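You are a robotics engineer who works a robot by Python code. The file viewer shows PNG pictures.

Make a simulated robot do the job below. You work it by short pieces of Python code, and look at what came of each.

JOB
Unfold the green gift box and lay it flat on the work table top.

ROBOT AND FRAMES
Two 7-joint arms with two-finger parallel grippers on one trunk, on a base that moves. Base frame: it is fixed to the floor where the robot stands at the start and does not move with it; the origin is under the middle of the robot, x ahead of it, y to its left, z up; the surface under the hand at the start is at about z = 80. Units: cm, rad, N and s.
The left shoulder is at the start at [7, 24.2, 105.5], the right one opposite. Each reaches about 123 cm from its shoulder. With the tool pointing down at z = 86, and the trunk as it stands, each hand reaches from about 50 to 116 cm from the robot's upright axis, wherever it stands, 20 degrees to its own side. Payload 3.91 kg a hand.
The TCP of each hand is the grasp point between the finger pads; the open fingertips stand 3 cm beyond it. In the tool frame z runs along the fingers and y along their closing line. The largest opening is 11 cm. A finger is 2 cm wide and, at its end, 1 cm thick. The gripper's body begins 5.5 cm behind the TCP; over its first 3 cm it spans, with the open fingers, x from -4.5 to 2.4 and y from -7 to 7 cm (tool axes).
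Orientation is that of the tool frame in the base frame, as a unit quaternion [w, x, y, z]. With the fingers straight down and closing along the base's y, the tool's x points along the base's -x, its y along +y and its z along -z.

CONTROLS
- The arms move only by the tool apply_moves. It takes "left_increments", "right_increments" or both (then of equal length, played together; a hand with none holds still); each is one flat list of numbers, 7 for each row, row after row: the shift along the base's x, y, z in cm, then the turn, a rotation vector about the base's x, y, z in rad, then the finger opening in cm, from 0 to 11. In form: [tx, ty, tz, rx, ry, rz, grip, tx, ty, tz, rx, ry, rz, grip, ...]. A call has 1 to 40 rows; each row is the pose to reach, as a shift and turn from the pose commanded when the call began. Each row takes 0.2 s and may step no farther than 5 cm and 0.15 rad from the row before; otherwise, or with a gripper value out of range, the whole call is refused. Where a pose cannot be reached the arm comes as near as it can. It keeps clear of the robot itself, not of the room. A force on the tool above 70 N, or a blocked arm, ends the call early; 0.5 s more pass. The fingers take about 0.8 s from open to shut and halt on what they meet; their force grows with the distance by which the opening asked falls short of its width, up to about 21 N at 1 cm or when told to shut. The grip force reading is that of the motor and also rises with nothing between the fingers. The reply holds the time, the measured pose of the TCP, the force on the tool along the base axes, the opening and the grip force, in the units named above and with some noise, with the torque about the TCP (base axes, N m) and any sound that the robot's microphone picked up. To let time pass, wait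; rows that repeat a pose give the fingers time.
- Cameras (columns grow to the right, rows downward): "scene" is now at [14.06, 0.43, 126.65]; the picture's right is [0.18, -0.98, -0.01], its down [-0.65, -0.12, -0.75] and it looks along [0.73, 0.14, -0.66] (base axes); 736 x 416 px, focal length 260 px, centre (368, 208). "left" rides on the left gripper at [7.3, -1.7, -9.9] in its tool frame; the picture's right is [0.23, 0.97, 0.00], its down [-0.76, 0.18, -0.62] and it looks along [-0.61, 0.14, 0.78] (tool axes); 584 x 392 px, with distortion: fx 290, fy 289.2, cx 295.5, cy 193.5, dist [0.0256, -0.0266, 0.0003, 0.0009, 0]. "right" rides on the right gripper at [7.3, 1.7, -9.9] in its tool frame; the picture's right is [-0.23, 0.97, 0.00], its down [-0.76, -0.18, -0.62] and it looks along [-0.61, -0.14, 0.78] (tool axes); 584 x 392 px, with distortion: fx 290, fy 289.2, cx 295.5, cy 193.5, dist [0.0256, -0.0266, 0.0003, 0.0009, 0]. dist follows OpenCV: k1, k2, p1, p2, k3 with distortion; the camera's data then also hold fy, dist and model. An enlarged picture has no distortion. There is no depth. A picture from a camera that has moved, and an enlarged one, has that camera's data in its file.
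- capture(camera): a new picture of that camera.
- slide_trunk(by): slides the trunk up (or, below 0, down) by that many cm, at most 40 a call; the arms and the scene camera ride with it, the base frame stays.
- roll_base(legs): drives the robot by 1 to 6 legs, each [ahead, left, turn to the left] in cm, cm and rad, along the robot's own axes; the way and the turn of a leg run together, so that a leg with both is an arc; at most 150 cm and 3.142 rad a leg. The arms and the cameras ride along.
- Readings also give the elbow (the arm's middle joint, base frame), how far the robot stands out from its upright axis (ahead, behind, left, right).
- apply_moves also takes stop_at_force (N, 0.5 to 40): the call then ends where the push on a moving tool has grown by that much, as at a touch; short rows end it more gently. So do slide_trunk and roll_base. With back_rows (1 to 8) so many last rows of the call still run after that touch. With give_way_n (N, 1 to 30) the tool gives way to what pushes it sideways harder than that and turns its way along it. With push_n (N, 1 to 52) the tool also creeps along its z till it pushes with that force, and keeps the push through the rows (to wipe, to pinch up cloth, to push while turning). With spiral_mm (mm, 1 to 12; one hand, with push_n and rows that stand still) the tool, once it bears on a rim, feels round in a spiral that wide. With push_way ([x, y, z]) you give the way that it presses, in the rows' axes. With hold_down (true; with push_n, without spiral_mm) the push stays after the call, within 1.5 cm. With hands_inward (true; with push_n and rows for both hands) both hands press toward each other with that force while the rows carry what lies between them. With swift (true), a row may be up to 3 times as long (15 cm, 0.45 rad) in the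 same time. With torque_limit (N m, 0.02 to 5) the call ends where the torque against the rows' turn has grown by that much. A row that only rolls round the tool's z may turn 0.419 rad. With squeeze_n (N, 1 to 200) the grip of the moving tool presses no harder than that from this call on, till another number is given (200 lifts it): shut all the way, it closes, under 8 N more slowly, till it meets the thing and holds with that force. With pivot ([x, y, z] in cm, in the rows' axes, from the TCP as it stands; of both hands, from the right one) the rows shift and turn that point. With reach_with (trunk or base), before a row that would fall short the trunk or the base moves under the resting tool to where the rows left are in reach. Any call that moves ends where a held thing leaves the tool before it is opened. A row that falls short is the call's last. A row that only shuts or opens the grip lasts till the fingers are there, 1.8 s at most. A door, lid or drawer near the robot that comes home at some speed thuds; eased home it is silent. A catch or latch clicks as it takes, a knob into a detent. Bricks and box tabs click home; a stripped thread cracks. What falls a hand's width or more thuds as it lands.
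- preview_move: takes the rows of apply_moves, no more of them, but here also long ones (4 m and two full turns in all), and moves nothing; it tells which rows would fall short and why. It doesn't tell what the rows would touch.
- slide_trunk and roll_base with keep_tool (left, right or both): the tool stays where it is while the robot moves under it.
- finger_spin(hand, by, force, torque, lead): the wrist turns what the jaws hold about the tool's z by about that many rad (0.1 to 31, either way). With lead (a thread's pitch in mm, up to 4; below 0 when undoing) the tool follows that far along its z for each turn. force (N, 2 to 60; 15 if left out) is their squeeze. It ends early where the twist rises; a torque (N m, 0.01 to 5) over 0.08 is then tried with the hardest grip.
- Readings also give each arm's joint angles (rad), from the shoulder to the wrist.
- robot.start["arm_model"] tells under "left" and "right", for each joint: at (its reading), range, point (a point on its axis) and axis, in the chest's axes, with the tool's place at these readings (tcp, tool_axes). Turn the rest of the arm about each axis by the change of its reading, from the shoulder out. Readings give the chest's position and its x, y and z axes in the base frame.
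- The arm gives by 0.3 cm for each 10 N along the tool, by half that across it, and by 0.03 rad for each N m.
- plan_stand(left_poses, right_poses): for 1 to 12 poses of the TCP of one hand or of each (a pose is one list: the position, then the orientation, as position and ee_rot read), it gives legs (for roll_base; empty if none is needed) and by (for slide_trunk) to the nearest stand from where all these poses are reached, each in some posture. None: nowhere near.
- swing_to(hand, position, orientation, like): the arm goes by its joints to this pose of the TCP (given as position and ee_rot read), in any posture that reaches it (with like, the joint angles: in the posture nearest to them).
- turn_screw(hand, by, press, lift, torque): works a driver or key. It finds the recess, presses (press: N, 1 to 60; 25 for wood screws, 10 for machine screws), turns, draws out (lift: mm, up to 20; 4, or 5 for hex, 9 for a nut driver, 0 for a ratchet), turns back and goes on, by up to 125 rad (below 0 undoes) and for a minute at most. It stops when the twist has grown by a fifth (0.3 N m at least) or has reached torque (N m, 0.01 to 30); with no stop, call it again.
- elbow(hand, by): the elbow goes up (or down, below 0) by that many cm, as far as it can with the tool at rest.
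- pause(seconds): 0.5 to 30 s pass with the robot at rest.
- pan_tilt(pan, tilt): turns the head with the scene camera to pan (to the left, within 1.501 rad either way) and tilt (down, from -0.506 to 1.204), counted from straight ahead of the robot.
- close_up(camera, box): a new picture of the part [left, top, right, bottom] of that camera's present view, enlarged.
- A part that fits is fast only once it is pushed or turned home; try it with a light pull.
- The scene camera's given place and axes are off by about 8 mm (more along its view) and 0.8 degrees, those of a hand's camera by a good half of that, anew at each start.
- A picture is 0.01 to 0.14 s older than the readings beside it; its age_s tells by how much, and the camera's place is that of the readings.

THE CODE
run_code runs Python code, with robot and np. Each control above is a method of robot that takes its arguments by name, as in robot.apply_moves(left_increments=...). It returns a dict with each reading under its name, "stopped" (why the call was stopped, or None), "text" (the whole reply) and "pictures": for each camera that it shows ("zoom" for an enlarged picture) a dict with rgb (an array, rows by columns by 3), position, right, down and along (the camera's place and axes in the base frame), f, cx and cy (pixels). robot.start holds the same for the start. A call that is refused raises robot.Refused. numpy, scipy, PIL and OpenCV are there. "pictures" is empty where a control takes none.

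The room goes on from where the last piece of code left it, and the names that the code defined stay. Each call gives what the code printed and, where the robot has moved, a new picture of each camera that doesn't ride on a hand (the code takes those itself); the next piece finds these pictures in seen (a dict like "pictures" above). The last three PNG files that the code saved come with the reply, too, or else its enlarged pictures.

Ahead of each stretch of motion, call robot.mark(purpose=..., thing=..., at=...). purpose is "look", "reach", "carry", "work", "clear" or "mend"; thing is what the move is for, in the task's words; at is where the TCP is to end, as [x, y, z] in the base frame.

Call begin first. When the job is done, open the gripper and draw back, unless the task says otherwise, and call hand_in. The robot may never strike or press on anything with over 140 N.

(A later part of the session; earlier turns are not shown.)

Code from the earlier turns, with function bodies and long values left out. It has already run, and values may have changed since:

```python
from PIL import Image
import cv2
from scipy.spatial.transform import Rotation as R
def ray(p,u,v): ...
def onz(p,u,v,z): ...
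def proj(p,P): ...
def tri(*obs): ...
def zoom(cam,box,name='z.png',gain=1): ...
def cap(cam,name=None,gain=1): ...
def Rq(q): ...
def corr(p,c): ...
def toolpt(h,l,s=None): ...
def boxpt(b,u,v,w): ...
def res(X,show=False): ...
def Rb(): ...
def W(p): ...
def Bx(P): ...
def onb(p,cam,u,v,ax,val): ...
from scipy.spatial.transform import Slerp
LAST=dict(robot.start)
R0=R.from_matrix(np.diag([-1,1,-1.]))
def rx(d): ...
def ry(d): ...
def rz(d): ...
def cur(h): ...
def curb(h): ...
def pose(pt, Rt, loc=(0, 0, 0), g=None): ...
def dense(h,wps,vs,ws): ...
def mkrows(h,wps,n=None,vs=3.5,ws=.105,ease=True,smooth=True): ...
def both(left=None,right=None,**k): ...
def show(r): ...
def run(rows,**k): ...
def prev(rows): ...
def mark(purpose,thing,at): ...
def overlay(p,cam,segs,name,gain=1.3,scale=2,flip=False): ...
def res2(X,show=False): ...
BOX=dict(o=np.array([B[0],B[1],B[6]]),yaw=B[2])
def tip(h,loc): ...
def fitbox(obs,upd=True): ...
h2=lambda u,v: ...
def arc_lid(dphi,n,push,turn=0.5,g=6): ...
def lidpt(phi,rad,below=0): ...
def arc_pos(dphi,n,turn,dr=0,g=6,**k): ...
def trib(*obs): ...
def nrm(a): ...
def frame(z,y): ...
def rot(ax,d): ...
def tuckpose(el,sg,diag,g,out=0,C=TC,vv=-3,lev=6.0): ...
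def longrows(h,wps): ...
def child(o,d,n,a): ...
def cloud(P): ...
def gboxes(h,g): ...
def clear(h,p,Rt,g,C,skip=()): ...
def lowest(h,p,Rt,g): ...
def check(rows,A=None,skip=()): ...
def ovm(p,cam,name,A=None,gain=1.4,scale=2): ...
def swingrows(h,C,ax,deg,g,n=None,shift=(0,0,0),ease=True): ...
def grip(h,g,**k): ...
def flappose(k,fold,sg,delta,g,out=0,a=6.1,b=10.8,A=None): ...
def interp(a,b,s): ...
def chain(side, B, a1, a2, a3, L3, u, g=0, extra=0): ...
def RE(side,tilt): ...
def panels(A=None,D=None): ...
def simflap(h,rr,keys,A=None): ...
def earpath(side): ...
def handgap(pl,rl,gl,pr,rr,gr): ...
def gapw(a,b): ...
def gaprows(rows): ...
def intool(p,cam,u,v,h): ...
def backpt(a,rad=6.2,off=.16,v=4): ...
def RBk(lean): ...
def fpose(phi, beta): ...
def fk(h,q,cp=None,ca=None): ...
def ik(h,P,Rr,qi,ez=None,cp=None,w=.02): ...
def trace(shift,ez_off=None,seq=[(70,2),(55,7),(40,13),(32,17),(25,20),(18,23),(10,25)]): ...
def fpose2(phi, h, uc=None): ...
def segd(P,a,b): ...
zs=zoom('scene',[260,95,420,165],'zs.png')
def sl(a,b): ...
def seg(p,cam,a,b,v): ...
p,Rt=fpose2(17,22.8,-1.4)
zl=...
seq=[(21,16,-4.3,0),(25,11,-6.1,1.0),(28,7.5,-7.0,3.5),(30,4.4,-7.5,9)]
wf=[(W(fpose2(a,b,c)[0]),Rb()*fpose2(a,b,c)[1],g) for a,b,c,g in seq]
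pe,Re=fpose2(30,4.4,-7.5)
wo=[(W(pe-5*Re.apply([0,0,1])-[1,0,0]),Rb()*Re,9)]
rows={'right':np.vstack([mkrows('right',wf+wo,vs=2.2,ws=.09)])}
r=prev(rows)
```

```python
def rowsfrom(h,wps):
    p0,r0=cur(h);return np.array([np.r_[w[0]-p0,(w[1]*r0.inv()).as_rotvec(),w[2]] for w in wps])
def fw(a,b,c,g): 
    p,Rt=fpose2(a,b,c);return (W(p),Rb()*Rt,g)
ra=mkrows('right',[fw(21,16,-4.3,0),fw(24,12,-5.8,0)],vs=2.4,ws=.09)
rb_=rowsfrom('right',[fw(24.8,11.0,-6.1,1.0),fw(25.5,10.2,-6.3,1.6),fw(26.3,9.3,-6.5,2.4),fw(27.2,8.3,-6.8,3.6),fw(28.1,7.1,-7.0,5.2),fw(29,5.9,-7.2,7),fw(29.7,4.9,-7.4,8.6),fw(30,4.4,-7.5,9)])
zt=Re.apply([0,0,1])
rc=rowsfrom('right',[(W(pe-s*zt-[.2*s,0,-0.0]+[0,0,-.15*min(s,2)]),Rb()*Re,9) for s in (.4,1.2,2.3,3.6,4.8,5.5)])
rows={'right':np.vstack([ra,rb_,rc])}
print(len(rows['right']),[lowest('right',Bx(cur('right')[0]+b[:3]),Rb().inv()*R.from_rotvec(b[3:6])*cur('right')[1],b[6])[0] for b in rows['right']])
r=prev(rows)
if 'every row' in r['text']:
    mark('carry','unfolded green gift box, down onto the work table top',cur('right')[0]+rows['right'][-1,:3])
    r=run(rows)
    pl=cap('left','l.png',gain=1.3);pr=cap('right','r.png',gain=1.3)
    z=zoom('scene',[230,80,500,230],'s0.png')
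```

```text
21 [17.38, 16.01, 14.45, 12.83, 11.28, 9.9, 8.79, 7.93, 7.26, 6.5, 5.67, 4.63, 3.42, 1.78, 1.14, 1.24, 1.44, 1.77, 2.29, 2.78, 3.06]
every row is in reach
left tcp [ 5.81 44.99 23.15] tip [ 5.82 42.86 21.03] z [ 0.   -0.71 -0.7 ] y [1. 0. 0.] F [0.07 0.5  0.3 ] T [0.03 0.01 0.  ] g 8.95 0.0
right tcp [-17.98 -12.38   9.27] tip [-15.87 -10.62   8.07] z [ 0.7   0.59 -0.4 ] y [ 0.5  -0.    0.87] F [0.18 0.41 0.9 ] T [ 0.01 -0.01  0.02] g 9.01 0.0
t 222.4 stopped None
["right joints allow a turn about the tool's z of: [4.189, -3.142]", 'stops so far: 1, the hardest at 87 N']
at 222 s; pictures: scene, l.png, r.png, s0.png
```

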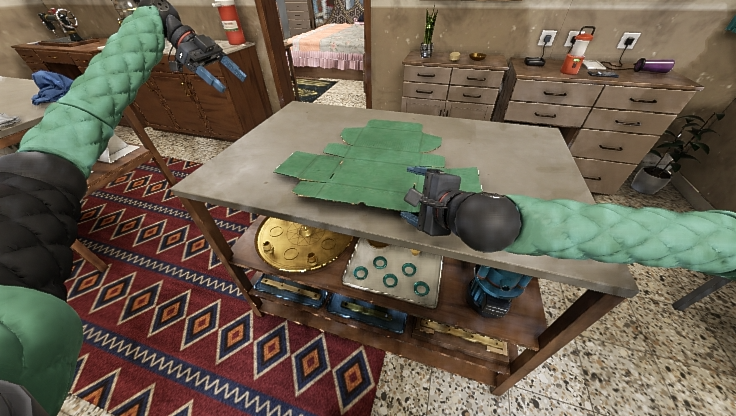

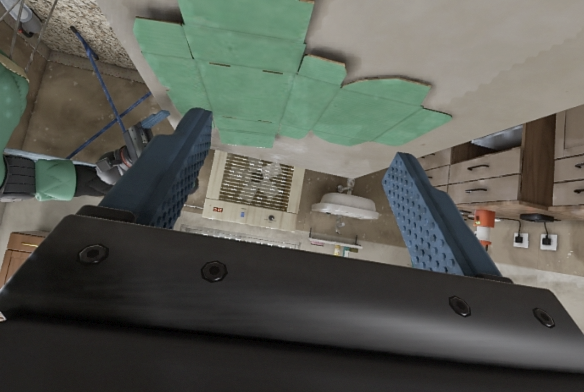

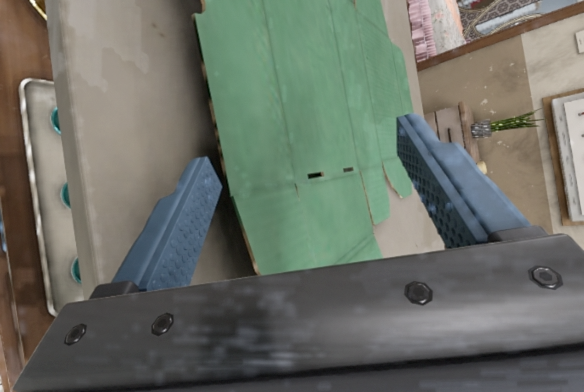

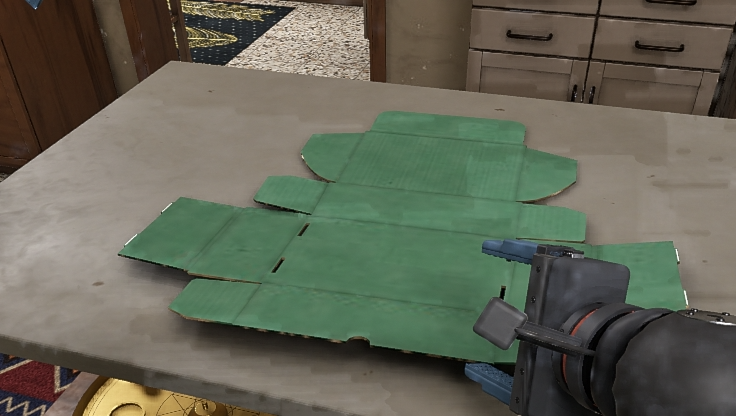

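```python
S1=zoom('scene',[265,135,385,215],'S1.png');S2=zoom('scene',[325,110,495,206],'S2.png')
L1=zoom('left',[115,0,355,160],'L1.png',gain=1.3)
print(S1['rgb'].shape,S2['rgb'].shape,L1['rgb'].shape)
```

```text
(416, 736, 3) (416, 736, 3) (391, 584, 3)
at 222 s; pictures: S1.png, S2.png, L1.png
```

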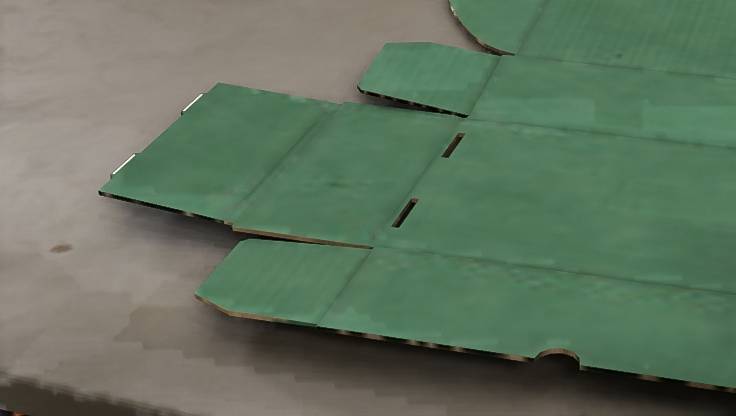

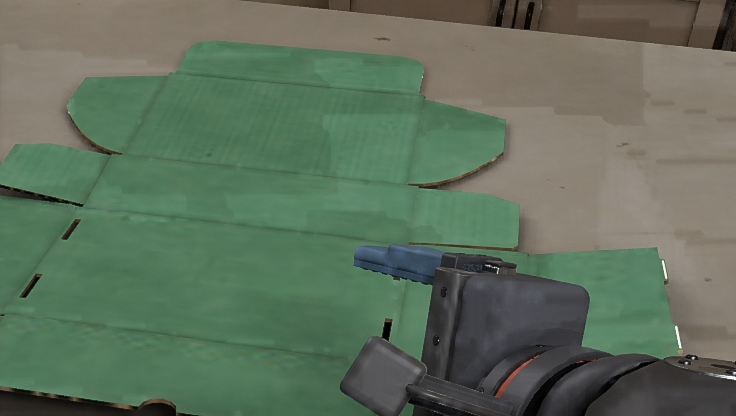

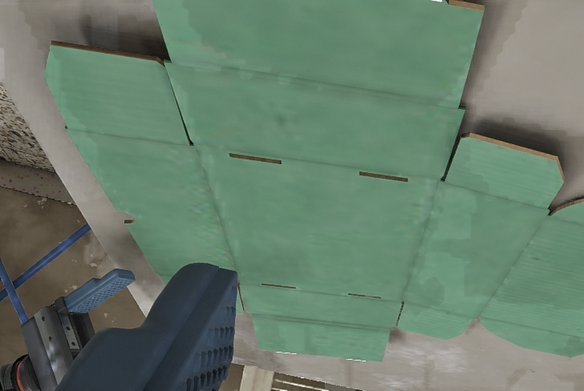

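```python
L2=zoom('left',[275,40,465,167],'L2.png',gain=1.3)
L3=zoom('left',[195,90,325,177],'L3.png',gain=1.3)
R1=zoom('right',[130,0,500,290],'R1.png',gain=1.2)
```

```text
at 222 s; pictures: L2.png, L3.png, R1.png
```

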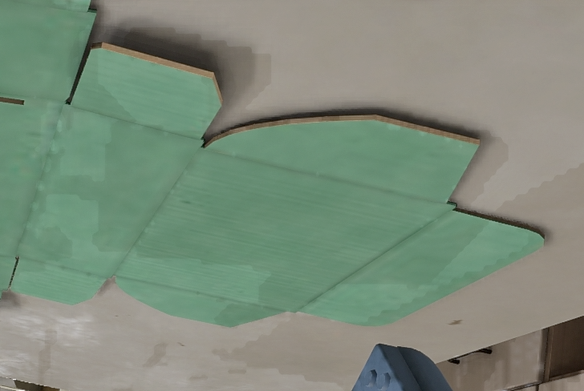

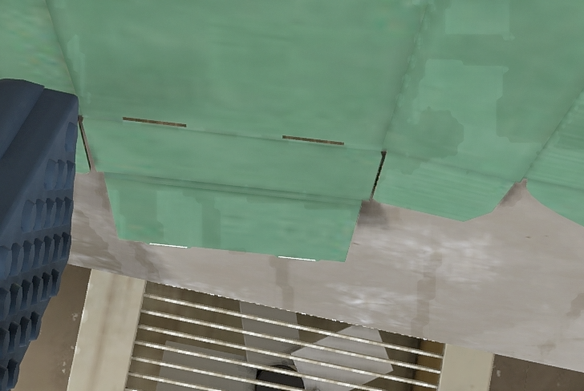

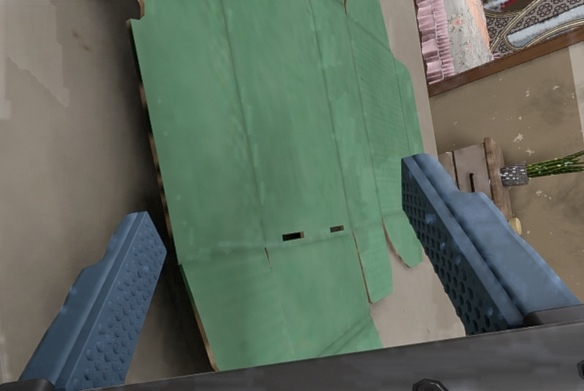

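```python
obs={'slotFL':((S1,'scene',405,213),(L1,'left',256,158)),
'slotBL':((S1,'scene',454,145),(L1,'left',384,177)),
'frontcreaseL':((S1,'scene',372,247),(L1,'left',191,145)),
'backcreaseL':((S1,'scene',467,118),(L1,'left',443,181)),
'fronttopL':((S1,'scene',317,323),(L1,'left',67,127)),
'earFL a':((S1,'scene',243,239),(L1,'left',162,63)),
'earFL b':((S1,'scene',195,293),(L1,'left',51,45)),
'earBL a':((S1,'scene',371,64),(L1,'left',510,150)),
'earBL b':((S1,'scene',386,43),(L1,'left',557,160)),
'rimL back':((S1,'scene',343,102),(L1,'left',465,109)),
'innerL back':((S1,'scene',219,83),(L1,'left',484,9)),
'lidcreaseL':((S1,'scene',514,55),(L2,'left',205,146)),
'flapL':((S2,'scene',85,77),(L2,'left',477,143)),
'tuckcreaseL':((S2,'scene',171,73),(L2,'left',455,205)),
'innerR back':((S2,'scene',657,248),(L3,'left',346,261)),
'tabRb':((S2,'scene',664,269),(L3,'left',297,258)),
'tabRf':((S2,'scene',678,337),(L3,'left',168,245)),
'rimR back':((S2,'scene',528,254),(L3,'left',372,200)),
'flapR':((S2,'scene',505,120),(L2,'left',235,326)),
'slotFR':((S2,'scene',387,329),(L3,'left',154,122),(R1,'right',293,236)),
'slotBR':((L3,'left',313,140),(R1,'right',336,229)),
'earBR':((S2,'scene',519,204),(L3,'left',465,220)),
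}
PT={}
for k,o in obs.items():
    P,e=trib(*o);PT[k]=P;print(k,np.round(P,2),np.round(e,2))
```

```text
slotFL [-4.72 11.69  1.48] [0.06 0.06]
slotBL [ 3.6  11.71  0.69] [0.06 0.06]
frontcreaseL [-8.66 12.09  1.9 ] [0.01 0.01]
backcreaseL [ 7.47 12.18  0.21] [0.09 0.09]
fronttopL [-16.    12.04   2.64] [0.03 0.03]
earFL a [-8.96 19.4   1.52] [0.06 0.06]
earFL b [-14.47  19.38   2.08] [0.03 0.03]
earBL a [10.39 19.5   1.49] [0.07 0.07]
earBL b [13.21 19.56  1.45] [0.03 0.03]
rimL back [ 7.37 20.39  0.35] [0.06 0.06]
innerL back [ 6.72 28.5   1.06] [0.02 0.02]
lidcreaseL [15.33 11.48  0.37] [0.05 0.05]
flapL [27.15 18.36  0.69] [0.03 0.03]
tuckcreaseL [30.42 11.39  0.27] [0.01 0.01]
innerR back [  7.06 -28.08   2.54] [0.13 0.13]
tabRb [  3.87 -28.22   2.99] [0.1 0.1]
tabRf [ -4.45 -28.31   3.84] [0.1 0.1]
rimR back [  7.65 -20.14   0.57] [0.15 0.15]
flapR [ 27.81 -17.81   0.23] [0.12 0.12]
slotFR [ -4.76 -11.54   1.54] [0.23 0.2  0.42]
slotBR [  3.5  -11.38   0.59] [0.33 0.33]
earBR [ 13.38 -19.25   0.95] [0.07 0.07]
at 222 s; pictures: none, as the robot has not moved
```

```python
E1=zoom('scene',[160,150,420,297],'E1.png');E2=zoom('scene',[400,110,720,320],'E2.png')
ps=cap('scene');pr=cap('right','r.png',gain=1.2)
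print(E1['rgb'].shape,E2['rgb'].shape)
Image.fromarray(E1['rgb']).save('E1.png');Image.fromarray(E2['rgb']).save('E2.png')
```

```text
(416, 736, 3) (416, 736, 3)
at 222 s; pictures: r.png, E1.png, E2.png
```

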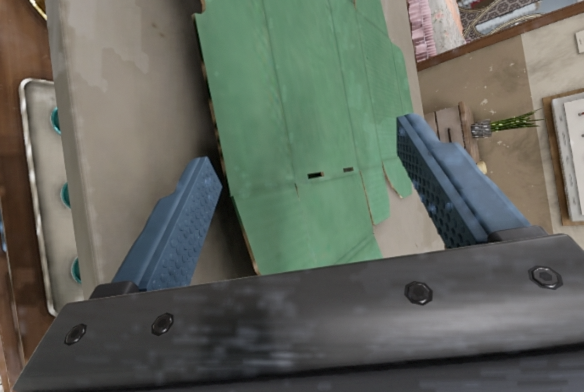

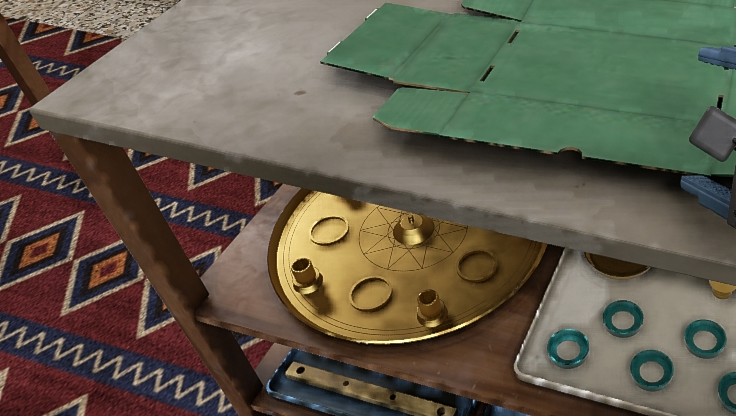

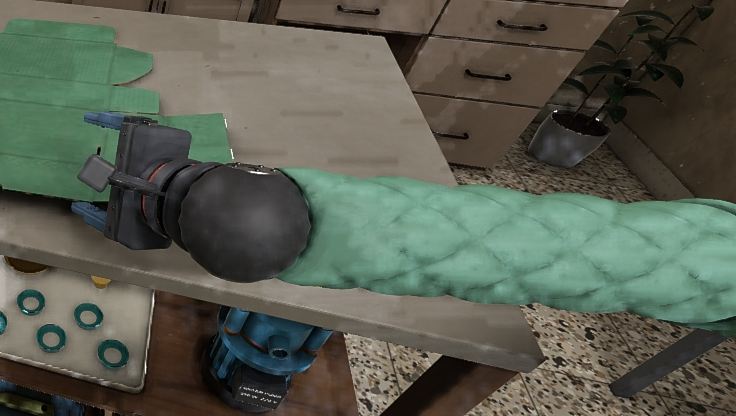

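```python
for p,c,uv in [(E1,'scene',(31,110)),(E1,'scene',(200,146)),(E1,'scene',(400,190)),(E1,'scene',(600,236)),(E1,'scene',(730,264)),(E2,'scene',(10,240)),(E2,'scene',(250,297)),(E2,'scene',(545,358)),(E2,'scene',(460,186)),(E2,'scene',(420,108)),(E2,'scene',(384,37)),(pr,'right',(61,20)),(pr,'right',(80,150)),(pr,'right',(98,275))]:
    print(c,uv,onb(p,c,*uv,2,0))
print(LAST['stands out'])
print(BOX)
```

```text
scene (31, 110) [-18.77  55.38   0.  ]
scene (200, 146) [-19.83  35.05   0.  ]
scene (400, 190) [-21.08  14.03   0.  ]
scene (600, 236) [-22.38  -4.22   0.  ]
scene (730, 264) [-22.93 -14.76   0.  ]
scene (10, 240) [-21.83  -3.5    0.  ]
scene (250, 297) [-23.99 -29.77   0.  ]
scene (545, 358) [-25.02 -55.51   0.  ]
scene (460, 186) [  0.12 -57.08   0.  ]
scene (420, 108) [ 18.83 -58.03   0.  ]
scene (384, 37) [ 43.9  -59.39   0.  ]
right (61, 20) [-22.45  -1.92   0.  ]
right (80, 150) [-22.73  -8.32   0.  ]
right (98, 275) [-23.07 -14.36   0.  ]
[91.4, 27.0, 77.1, 68.1]
{'o': array([76.4 , 11.61, 80.1 ]), 'yaw': np.float64(-0.05678179621630371)}
at 222 s; pictures: none, as the robot has not moved
```

```python
mark('look','green gift box, whether its creases settle',cur('right')[0])
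r=robot.pause(seconds=12);LAST.update(r);show(r)
S1b=zoom('scene',[265,135,385,215],'S1b.png');S2b=zoom('scene',[325,110,495,206],'S2b.png')
L3b=zoom('left',[195,90,325,177],'L3b.png',gain=1.3)
def track(a,b,pts,w=14):
    A=cv2.cvtColor(a['rgb'],cv2.COLOR_RGB2GRAY);B=cv2.cvtColor(b['rgb'],cv2.COLOR_RGB2GRAY)
    P=np.array(pts,np.float32).reshape(-1,1,2)
    Q,st,er=cv2.calcOpticalFlowPyrLK(A,B,P,None,winSize=(2*w+1,2*w+1),maxLevel=2)
    return np.round((Q-P).reshape(-1,2),1)
print(track(S1,S1b,[(405,213),(454,145),(580,366),(195,293),(357,88),(219,83),(100,192),(62,248)]).tolist())
print(track(S2,S2b,[(657,248),(678,337),(505,120),(519,204),(85,77)]).tolist())
print(track(L3,L3b,[(346,261),(168,245),(154,122),(313,140)]).tolist())
```

```text
left tcp [ 5.81 44.99 23.16] tip [ 5.82 42.86 21.04] z [ 0.   -0.71 -0.7 ] y [1. 0. 0.] F [-0.41  0.08  0.4 ] T [ 0.01  0.03 -0.01] g 8.95 0.1
right tcp [-17.99 -12.38   9.27] tip [-15.88 -10.62   8.06] z [ 0.7   0.59 -0.4 ] y [ 0.5  -0.    0.87] F [-0.06 -0.7   0.2 ] T [-0.01 -0.   -0.02] g 9.01 0.0
t 234.4 stopped None
['stops so far: 1, the hardest at 87 N']
[[0.0, 0.0], [0.10000000149011612, 0.0], [0.10000000149011612, 0.0], [0.10000000149011612, -0.0], [0.10000000149011612, 0.0], [0.10000000149011612, 0.0], [0.10000000149011612, 0.0], [0.10000000149011612, 0.0]]
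[[0.10000000149011612, 0.0], [0.10000000149011612, -0.10000000149011612], [0.0, 0.0], [0.20000000298023224, 0.10000000149011612], [0.10000000149011612, 0.0]]
[[0.20000000298023224, 0.0], [0.5, 0.0], [13.699999809265137, 1.600000023841858], [0.30000001192092896, -0.0]]
at 234 s; pictures: scene, S1b.png, S2b.png, L3b.png
```

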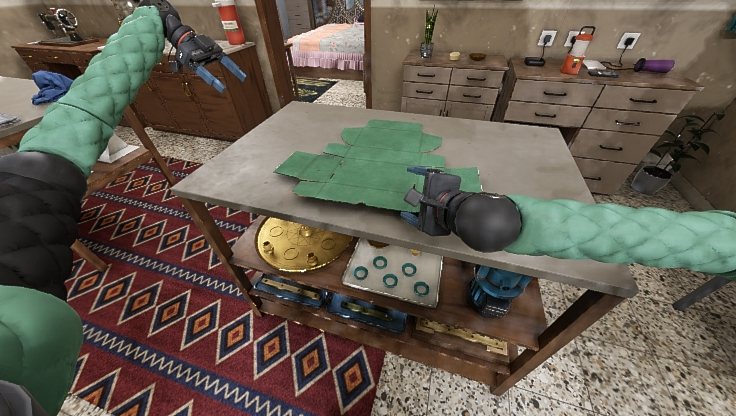

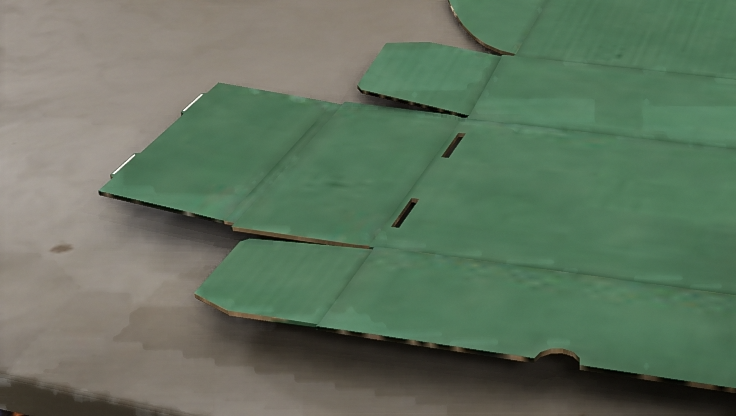

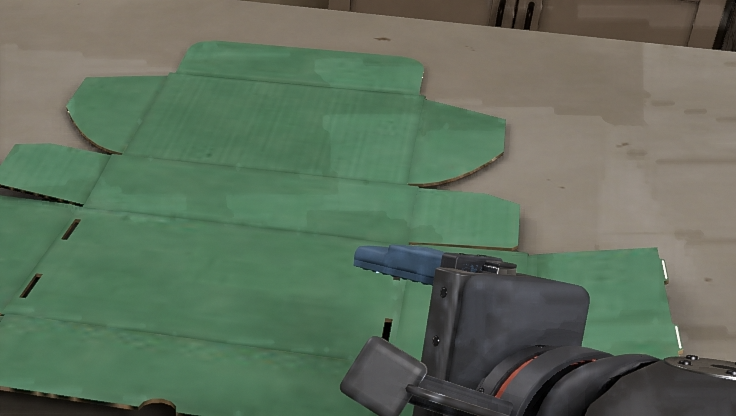

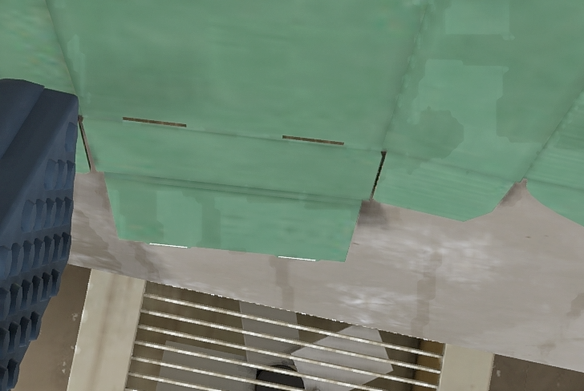

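```python
RP=rx(35)*R0
print(RP.apply(np.eye(3)))
pR,RRc=curb('right');SL=Slerp([0,1],R.concatenate([RRc,RP]))
loc=(0,-1.05,3)
w=[pose((-15.5,-18,12.0),SL(.35),g=5),pose((-7.5,-26,8.0),SL(.9),loc,g=0),pose((-5.3,-26.3,4.6),RP,loc,g=0),pose((-5.6,-26.6,0.9),RP,loc,g=0)]
rows={'right':mkrows('right',w,vs=2.6)}
print(len(rows['right']),[lowest('right',Bx(cur('right')[0]+b[:3]),Rb().inv()*R.from_rotvec(b[3:6])*cur('right')[1],b[6])[0] for b in rows['right']])
print(np.round(rows['right'][:,6],1))
r=prev(rows)
if 'every row' in r['text']:
    mark('work','right side wall and floor of the green gift box',w[-1][0]-[0,0,.6])
    r=run(rows)
    r=run({'right':np.array([[0,0,-.3,0,0,0,0],[0,0,-.6,0,0,0,0],[0,0,-.85,0,0,0,0]])},stop_at_force=4)
    S1c=zoom('scene',[265,135,385,215],'S1c.png')
    pr=cap('right','r.png',gain=1.2)
```

```text
[[-1.    0.    0.  ]
 [ 0.    0.82  0.57]
 [ 0.    0.57 -0.82]]
17 [3.76, 4.64, 5.53, 6.37, 7.03, 7.41, 7.65, 7.86, 8.01, 8.1, 8.12, 8.07, 7.79, 6.05, 4.17, 2.51, 0.9]
[8.4 7.8 7.1 6.3 5.5 4.7 4.  3.3 2.6 1.8 1.1 0.5 0.  0.  0.  0.  0. ]
every row is in reach
left tcp [ 5.86 45.   23.11] tip [ 5.86 42.88 20.99] z [ 0.   -0.71 -0.7 ] y [1. 0. 0.] F [ 0.19  0.21 -0.2 ] T [-0.04  0.03  0.01] g 8.95 0.1
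right tcp [ -5.44 -27.46   3.95] tip [ -5.44 -25.74   1.5 ] z [ 0.    0.58 -0.82] y [-0.    0.82  0.58] F [-0.02  0.3  -0.1 ] T [-0.03  0.01 -0.03] g 0.0 16.3
t 238.6 stopped None
["right joints allow a turn about the tool's z of: [5.585, -0.873]", 'stops so far: 1, the hardest at 87 N']
left tcp [ 5.86 44.99 23.12] tip [ 5.86 42.87 21.  ] z [ 0.   -0.71 -0.7 ] y [1. 0. 0.] F [ 0.29  0.12 -1.  ] T [-0.03 -0.01 -0.01] g 8.95 0.0
right tcp [ -5.5  -27.54   3.29] tip [ -5.5  -25.81   0.84] z [ 0.    0.58 -0.82] y [-0.    0.82  0.58] F [1.09 0.16 1.1 ] T [-0.01 -0.03  0.05] g 0.0 16.6
t 239.6 stopped None
["right joints allow a turn about the tool's z of: [5.585, -0.873]", 'stops so far: 1, the hardest at 87 N']
at 240 s; pictures: scene, S1c.png, r.png
```

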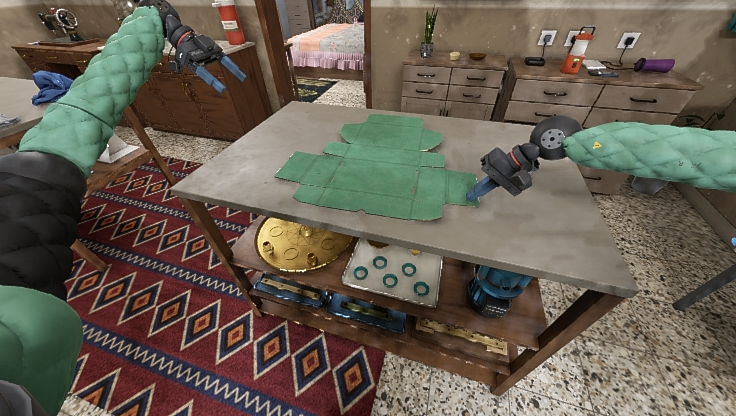

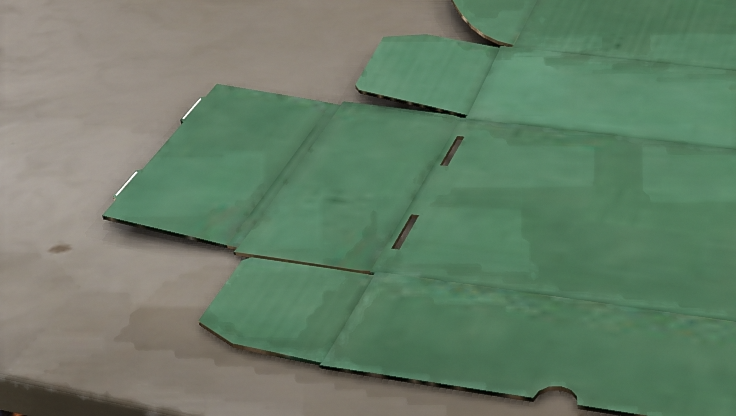

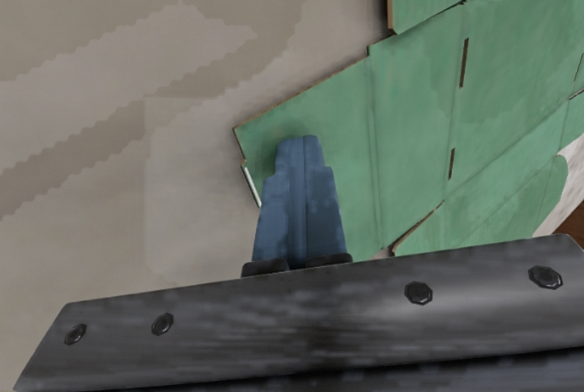

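```python
S2c=zoom('scene',[325,110,495,206],'S2c.png')
L2c=zoom('left',[275,40,465,167],'L2c.png',gain=1.3)
L1c=zoom('left',[115,0,355,160],'L1c.png',gain=1.3)
```

```text
at 240 s; pictures: S2c.png, L2c.png, L1c.png
```

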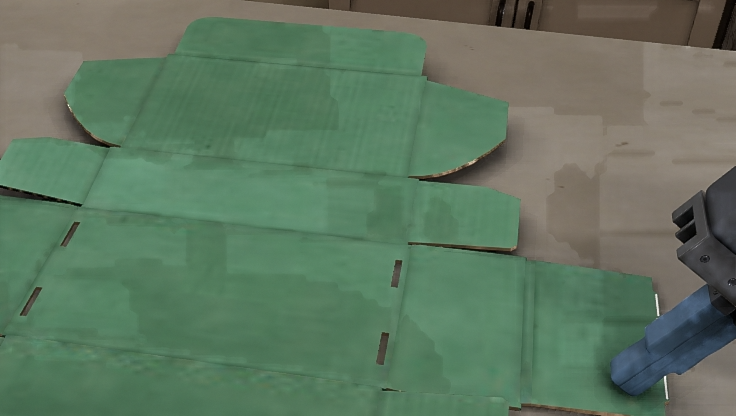

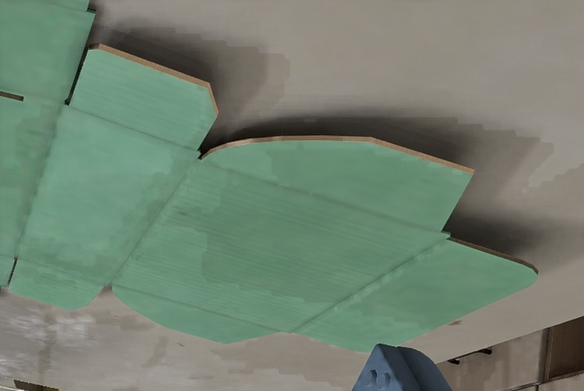

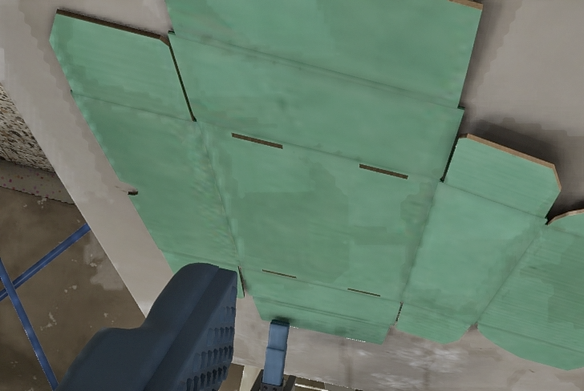

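```python
RPin=RE(1,15);locP=(1,0,3)
pL,RL=curb('left');SL=Slerp([0,1],R.concatenate([RL,RPin]))
w=[pose((14.5,12,9.5),SL(.75),locP,g=9),pose((17.2,0.5,3.6),RPin,locP,g=9),pose((17.05,0,0.9),RPin,locP,g=9)]
rows={'left':mkrows('left',w,vs=3.6)}
print(len(rows['left']),[lowest('left',Bx(cur('left')[0]+b[:3]),Rb().inv()*R.from_rotvec(b[3:6])*cur('left')[1],b[6])[0] for b in rows['left']])
r=prev(rows)
if 'every row' in r['text']:
    mark('work','back wall and lid of the green gift box',w[-1][0]-[0,0,.6])
    r=run(rows)
    r=run({'left':np.array([[0,0,-.3,0,0,0,9],[0,0,-.6,0,0,0,9],[0,0,-.9,0,0,0,9],[0,0,-1.1,0,0,0,9]])},stop_at_force=6)
    S2c=zoom('scene',[325,110,495,206],'S2c.png')
    pl=cap('left','l.png',gain=1.2)
```

```text
18 [19.83, 19.28, 18.63, 17.89, 17.05, 16.13, 15.11, 14.03, 12.9, 11.73, 10.55, 9.37, 8.27, 7.18, 6.0, 4.67, 3.12, 0.9]
every row is in reach
left tcp [17.07 -0.27  4.13] tip [17.08 -1.05  1.23] z [ 0.   -0.26 -0.97] y [1. 0. 0.] F [0.49 0.23 0.1 ] T [ 0.03 -0.05  0.01] g 8.95 0.1
right tcp [ -5.29 -27.52   3.23] tip [ -5.28 -25.79   0.78] z [ 0.    0.58 -0.82] y [-0.    0.82  0.58] F [ 0.63 -0.47  1.7 ] T [ 0.02 -0.01  0.  ] g 0.0 16.4
t 244.2 stopped None
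["left joints allow a turn about the tool's z of: [2.094, -3.84]", 'stops so far: 1, the hardest at 87 N']
left tcp [17.21 -0.12  3.45] tip [17.21 -0.9   0.55] z [ 0.   -0.26 -0.97] y [1. 0. 0.] F [ 2.62 -0.25  5.3 ] T [-0.01  0.06  0.  ] g 8.96 0.0
right tcp [ -5.29 -27.52   3.23] tip [ -5.28 -25.79   0.78] z [ 0.    0.58 -0.82] y [-0.    0.82  0.58] F [1.09 0.16 2.2 ] T [ 0.   -0.05 -0.02] g 0.0 16.5
t 245.2 stopped None
["left joints allow a turn about the tool's z of: [2.094, -3.84]", 'stops so far: 1, the hardest at 87 N']
at 245 s; pictures: scene, S2c.png, l.png
```

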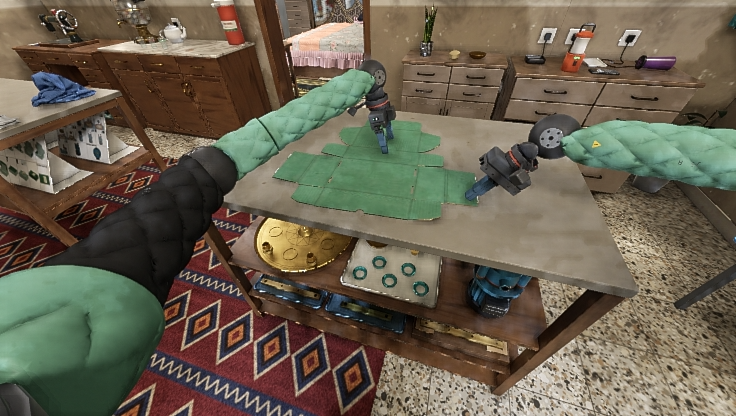

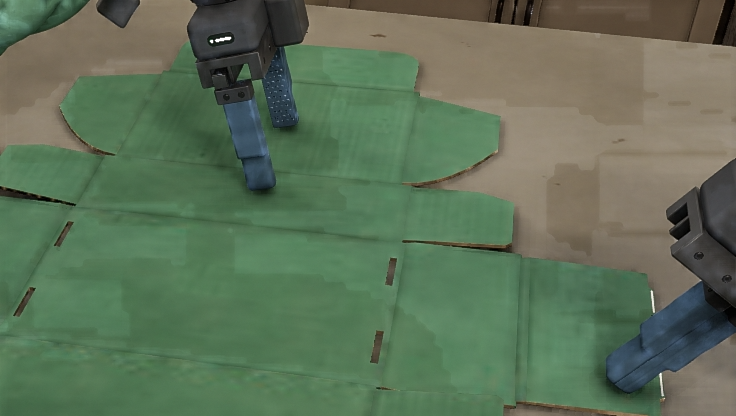

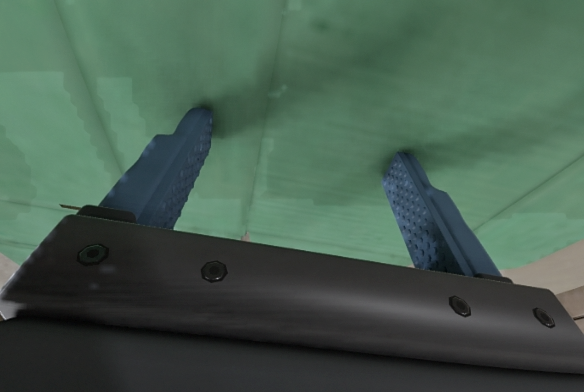

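```python
mark('work','creases of the green gift box, held flat',cur('right')[0])
r=robot.pause(seconds=4);LAST.update(r);show(r)
S2d0=zoom('scene',[325,110,495,206],'S2d0.png');S1d0=zoom('scene',[265,135,385,215],'S1d0.png')
w=[pose((-5.5,-27.0,2.5),RP,loc,g=0),pose((-6.5,-28,6.5),RP,loc,g=0)]
mark('clear','right side wall of the green gift box',w[-1][0])
r=run({'right':mkrows('right',w,vs=1.8)})
S1d=zoom('scene',[265,135,385,215],'S1d.png');S2d=zoom('scene',[325,110,495,206],'S2d.png')
pr=cap('right','r.png',gain=1.2)
print(track(S1d0,S1d,[(405,230),(452,150),(578,405),(200,323),(105,217),(62,248)]).tolist())
```

```text
left tcp [17.21 -0.12  3.44] tip [17.21 -0.9   0.54] z [ 0.   -0.26 -0.97] y [1. 0. 0.] F [0.94 1.06 5.2 ] T [-0.01  0.1  -0.01] g 8.96 0.1
right tcp [ -5.3  -27.52   3.22] tip [ -5.29 -25.79   0.77] z [ 0.    0.58 -0.82] y [-0.    0.82  0.58] F [ 1.47 -1.22  2.4 ] T [ 0.01 -0.03 -0.01] g 0.0 16.3
t 249.2 stopped None
['stops so far: 1, the hardest at 87 N']
left tcp [17.19 -0.13  3.44] tip [17.19 -0.9   0.54] z [ 0.   -0.26 -0.97] y [1. 0. 0.] F [ 0.42 -0.38  6.8 ] T [-0.01  0.04  0.01] g 8.91 0.1
right tcp [ -6.8  -28.75   9.51] tip [ -6.8  -27.03   7.05] z [-0.    0.58 -0.82] y [-0.    0.82  0.58] F [-0.2  -0.01 -0.6 ] T [ 0.01 -0.01 -0.02] g 0.0 16.2
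t 251.4 stopped None
["right joints allow a turn about the tool's z of: [5.585, -0.873]", 'stops so far: 1, the hardest at 87 N']
[[0.8999999761581421, 1.2000000476837158], [-0.10000000149011612, 2.9000000953674316], [-0.20000000298023224, 2.5], [-0.30000001192092896, 1.600000023841858], [0.5, 2.4000000953674316], [1.0, 2.5]]
at 251 s; pictures: scene, S1d.png, S2d.png, r.png
```

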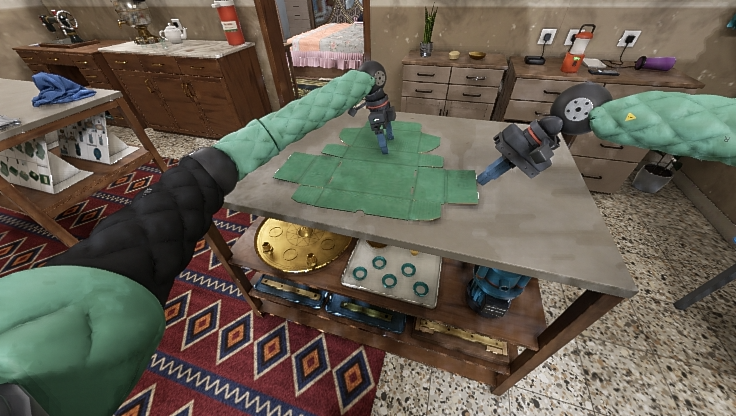

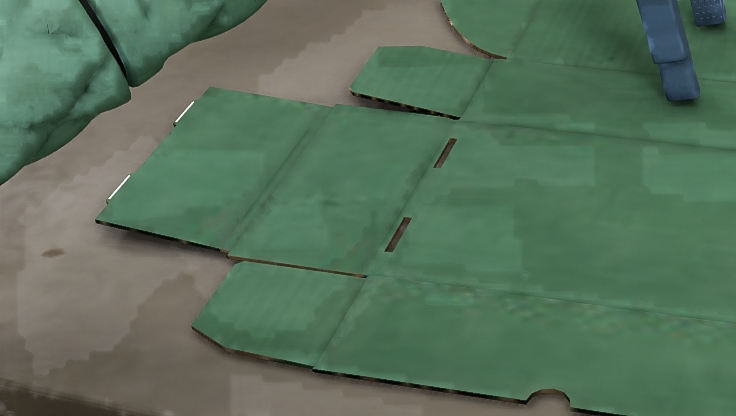

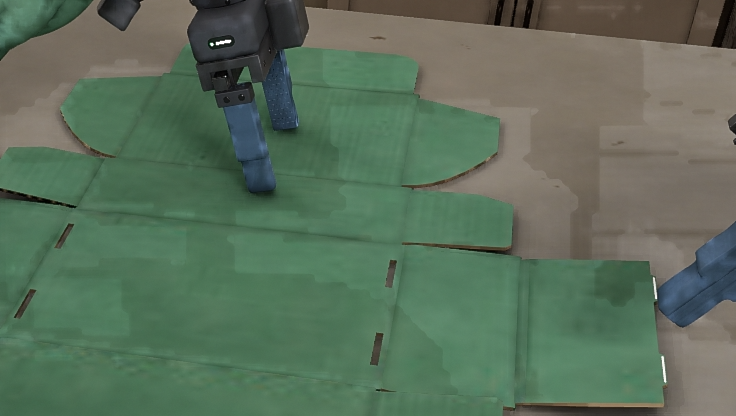

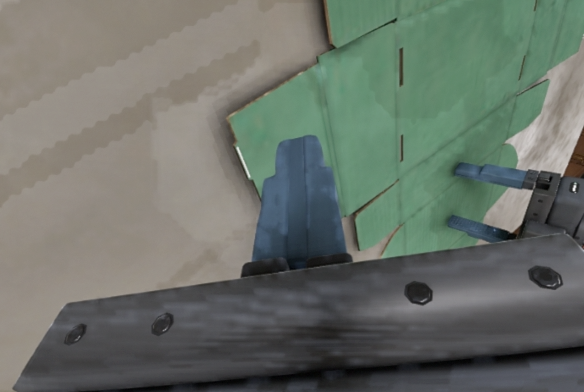

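```python
R2=zoom('right',[205,10,425,260],'R2.png',gain=1.2)
S3=zoom('scene',[400,155,495,225],'S3.png')
print(R2['rgb'].shape,S3['rgb'].shape)
```

```text
(391, 584, 3) (416, 736, 3)
at 251 s; pictures: R2.png, S3.png
```

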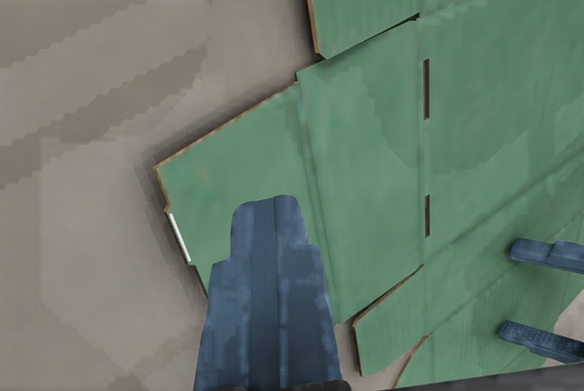

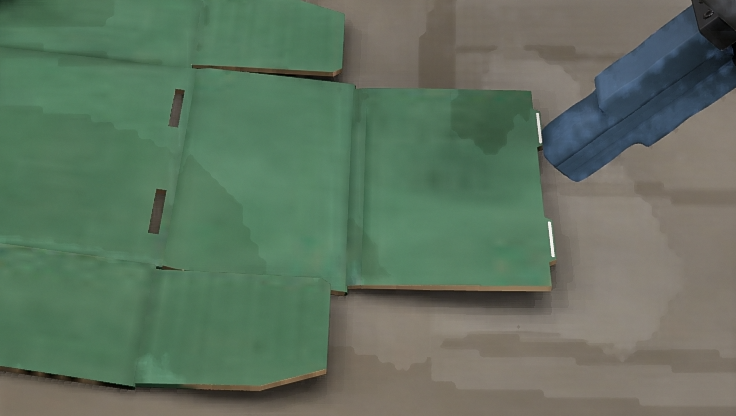

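```python
obs={'innerR front':((S3,'scene',550,286),(R2,'right',158,167)),
'tabRf':((S3,'scene',551,239),(R2,'right',179,237)),
'rimR front':((S3,'scene',346,291),(R2,'right',297,73)),
'rimR back':((S3,'scene',354,85),(R2,'right',339,321)),
'slotFR':((S3,'scene',157,211),(R2,'right',426,89)),
'slotBR':((S3,'scene',176,108),(R2,'right',427,215)),
'earFR':((S3,'scene',329,278),(R2,'right',326,58)),
'earBR':((S3,'scene',343,65),(R2,'right',357,332)),
'earBR2':((S3,'scene',344,14),(R2,'right',363,376)),
}
for k,o in obs.items():
    P,e=trib(*o);PT[k]=P;print(k,np.round(P,2),np.round(e,2))
for k in ['innerR front','tabRf']:
    d=PT[k]-PT['rimR front'];print(np.degrees(np.arctan2(d[2],-d[1])))
```

```text
innerR front [ -7.91 -28.22   1.51] [0.03 0.03]
tabRf [ -4.81 -28.46   1.52] [0.09 0.09]
rimR front [ -8.58 -20.21   0.25] [0.06 0.06]
rimR back [  7.36 -20.06   0.07] [0.19 0.19]
slotFR [ -4.87 -11.68   0.24] [0.1 0.1]
slotBR [  3.48 -11.59   0.18] [0.13 0.13]
earFR [ -9.   -19.33   1.24] [0. 0.]
earBR [  8.35 -19.36   0.73] [0.03 0.03]
earBR2 [ 13.27 -19.24   0.62] [0.13 0.13]
8.937308087535888
8.750625350354836
at 251 s; pictures: none, as the robot has not moved
```

```python
pc,Rc=cur('left')
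def rel(du,dv,dw): return (pc+Rb().apply([du,dv,dw]),Rc,9)
wl=[rel(0,1.0,2.2),rel(0,9,3.6),rel(0,16.3,2.6),rel(0,17.2,.15)]
ll=mkrows('left',wl,vs=2.6)
ll=np.vstack([ll,np.repeat(ll[-1:],4,0)])
wr=[pose((-16,-41,23),RP,g=10)]
rr=mkrows('right',wr,n=len(ll)-4);rr=np.vstack([rr,np.repeat(rr[-1:],4,0)])
rows={'left':ll,'right':rr}
print(np.round(ll[:,:3],1).tolist())
r=prev(rows)
if 'every row' in r['text']:
    mark('work','back left corner flap of the green gift box',wl[-1][0])
    r=run(rows)
    S1e=zoom('scene',[265,125,405,215],'S1e.png');pr=cap('right','r.png',gain=1.2)
```

```text
[[0.0, 0.5, 1.5], [0.1, 1.4, 2.4], [0.2, 3.0, 2.9], [0.3, 5.1, 3.3], [0.4, 7.5, 3.6], [0.6, 9.8, 3.6], [0.7, 12.3, 3.4], [0.8, 14.5, 3.1], [0.9, 16.0, 2.7], [1.0, 16.8, 1.8], [1.0, 17.2, 0.2], [1.0, 17.2, 0.2], [1.0, 17.2, 0.2], [1.0, 17.2, 0.2], [1.0, 17.2, 0.2]]
every row is in reach
left tcp [16.99 17.11  3.37] tip [16.99 16.34  0.47] z [ 0.   -0.26 -0.97] y [1. 0. 0.] F [0.65 0.84 2.9 ] T [0.03 0.04 0.02] g 8.9 0.1
right tcp [-16.09 -41.07  22.96] tip [-16.09 -39.36  20.49] z [ 0.    0.57 -0.82] y [0.   0.82 0.57] F [ 0.07 -1.2  -0.4 ] T [-0.03 -0.04  0.04] g 10.01 0.0
t 255.1 stopped None
["left joints allow a turn about the tool's z of: [1.92, -4.014]", "right joints allow a turn about the tool's z of: [5.411, -0.698]", 'stops so far: 1, the hardest at 87 N']
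at 255 s; pictures: scene, S1e.png, r.png
```

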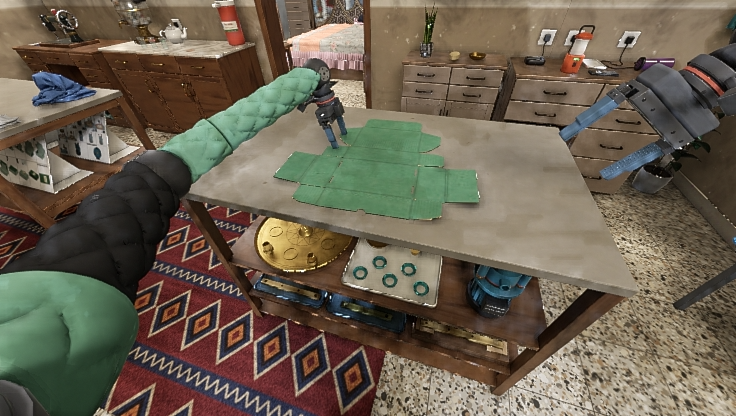

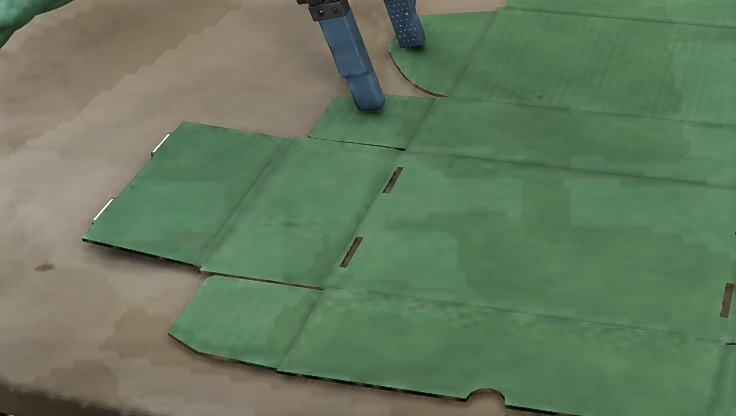

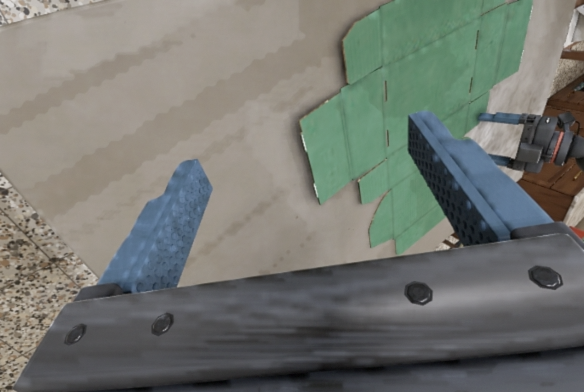

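```python
pL,RL=curb('left');RLf=RE(1,40);SL=Slerp([0,1],R.concatenate([RL,RLf]))
w=[pose((16.6,18.3,8.0),SL(.08),g=9.5),pose((12,30,18),SL(.5),g=10),pose((6,46,23),RLf,g=10)]
rows={'left':mkrows('left',w,vs=3.6)}
r=prev(rows)
if 'every row' in r['text']:
    mark('clear','green gift box',w[-1][0])
    r=run(rows)
    F0=zoom('scene',[262,105,497,238],'F0.png');pl=cap('left','l.png',gain=1.3)
    G0=zoom('right',[270,0,560,260],'G0.png',gain=1.2)
```

```text
every row is in reach
left tcp [ 6.1  45.96 22.75] tip [ 6.1  44.03 20.45] z [-0.   -0.64 -0.77] y [ 1. -0.  0.] F [-0.15 -0.81 -0.6 ] T [-0.02 -0.02 -0.02] g 9.96 0.1
right tcp [-16.07 -41.08  22.97] tip [-16.07 -39.37  20.5 ] z [ 0.    0.57 -0.82] y [0.   0.82 0.57] F [-0.21  0.09 -0.7 ] T [-0.01 -0.07  0.  ] g 10.01 0.0
t 259.1 stopped None
["left joints allow a turn about the tool's z of: [1.571, -4.363]", 'stops so far: 1, the hardest at 87 N']
at 259 s; pictures: scene, F0.png, l.png, G0.png
```

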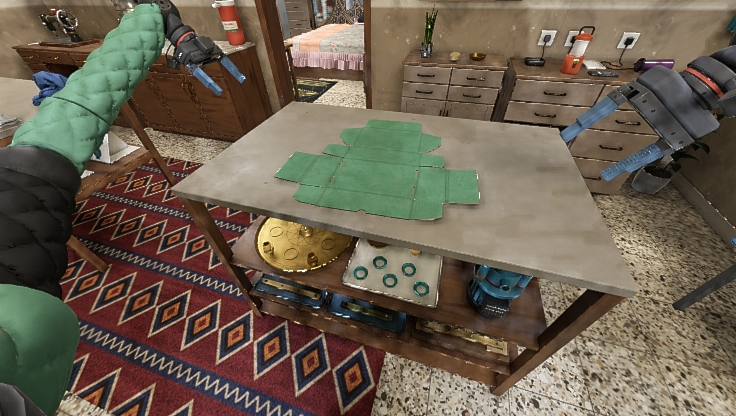

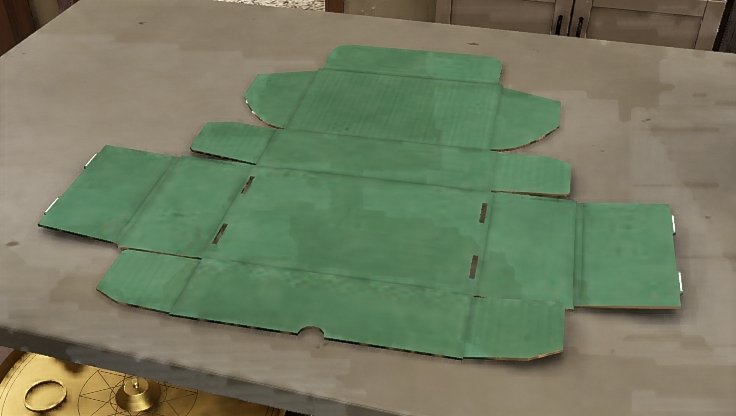

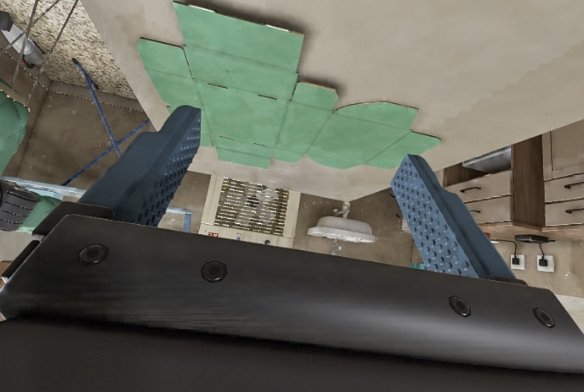

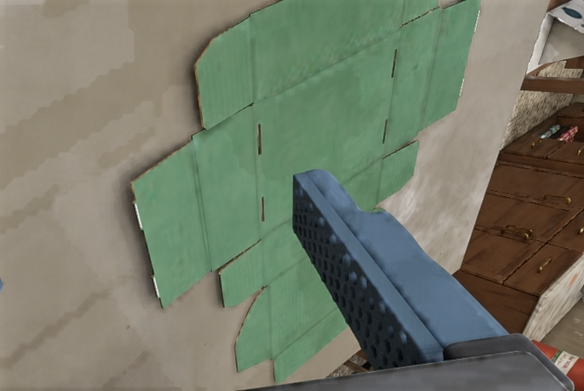

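```python
mark('look','green gift box, whether it stays flat',cur('left')[0])
r=robot.pause(seconds=10);LAST.update(r)
F1=zoom('scene',[262,105,497,238],'F1.png');G1=zoom('right',[270,0,560,260],'G1.png',gain=1.2)
H1=zoom('left',[125,0,455,200],'H1.png',gain=1.3)
print('drift scene',track(F0,F1,[(38,226),(106,146),(191,148),(97,290),(312,330),(563,350),(680,306),(668,205),(570,165),(560,102),(257,75),(335,46),(12,244)],w=9).tolist())
print('drift right',track(G0,G1,[(132,182),(163,307),(197,66),(222,306),(238,372)],w=9).tolist())
```

```text
drift scene [[0.10000000149011612, 0.20000000298023224], [-0.0, 0.20000000298023224], [-0.20000000298023224, 0.20000000298023224], [-0.699999988079071, -0.20000000298023224], [-0.10000000149011612, 0.30000001192092896], [0.30000001192092896, -0.30000001192092896], [-0.20000000298023224, 0.30000001192092896], [-0.800000011920929, 0.10000000149011612], [0.10000000149011612, -1.5], [0.699999988079071, -0.10000000149011612], [-0.0, -0.0], [-1.100000023841858, -0.699999988079071], [0.10000000149011612, 0.20000000298023224]]
drift right [[-0.10000000149011612, -0.10000000149011612], [-0.4000000059604645, -0.800000011920929], [-0.30000001192092896, 0.0], [-0.30000001192092896, -0.8999999761581421], [-0.20000000298023224, -1.0]]
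at 269 s; pictures: scene, F1.png, G1.png, H1.png
```

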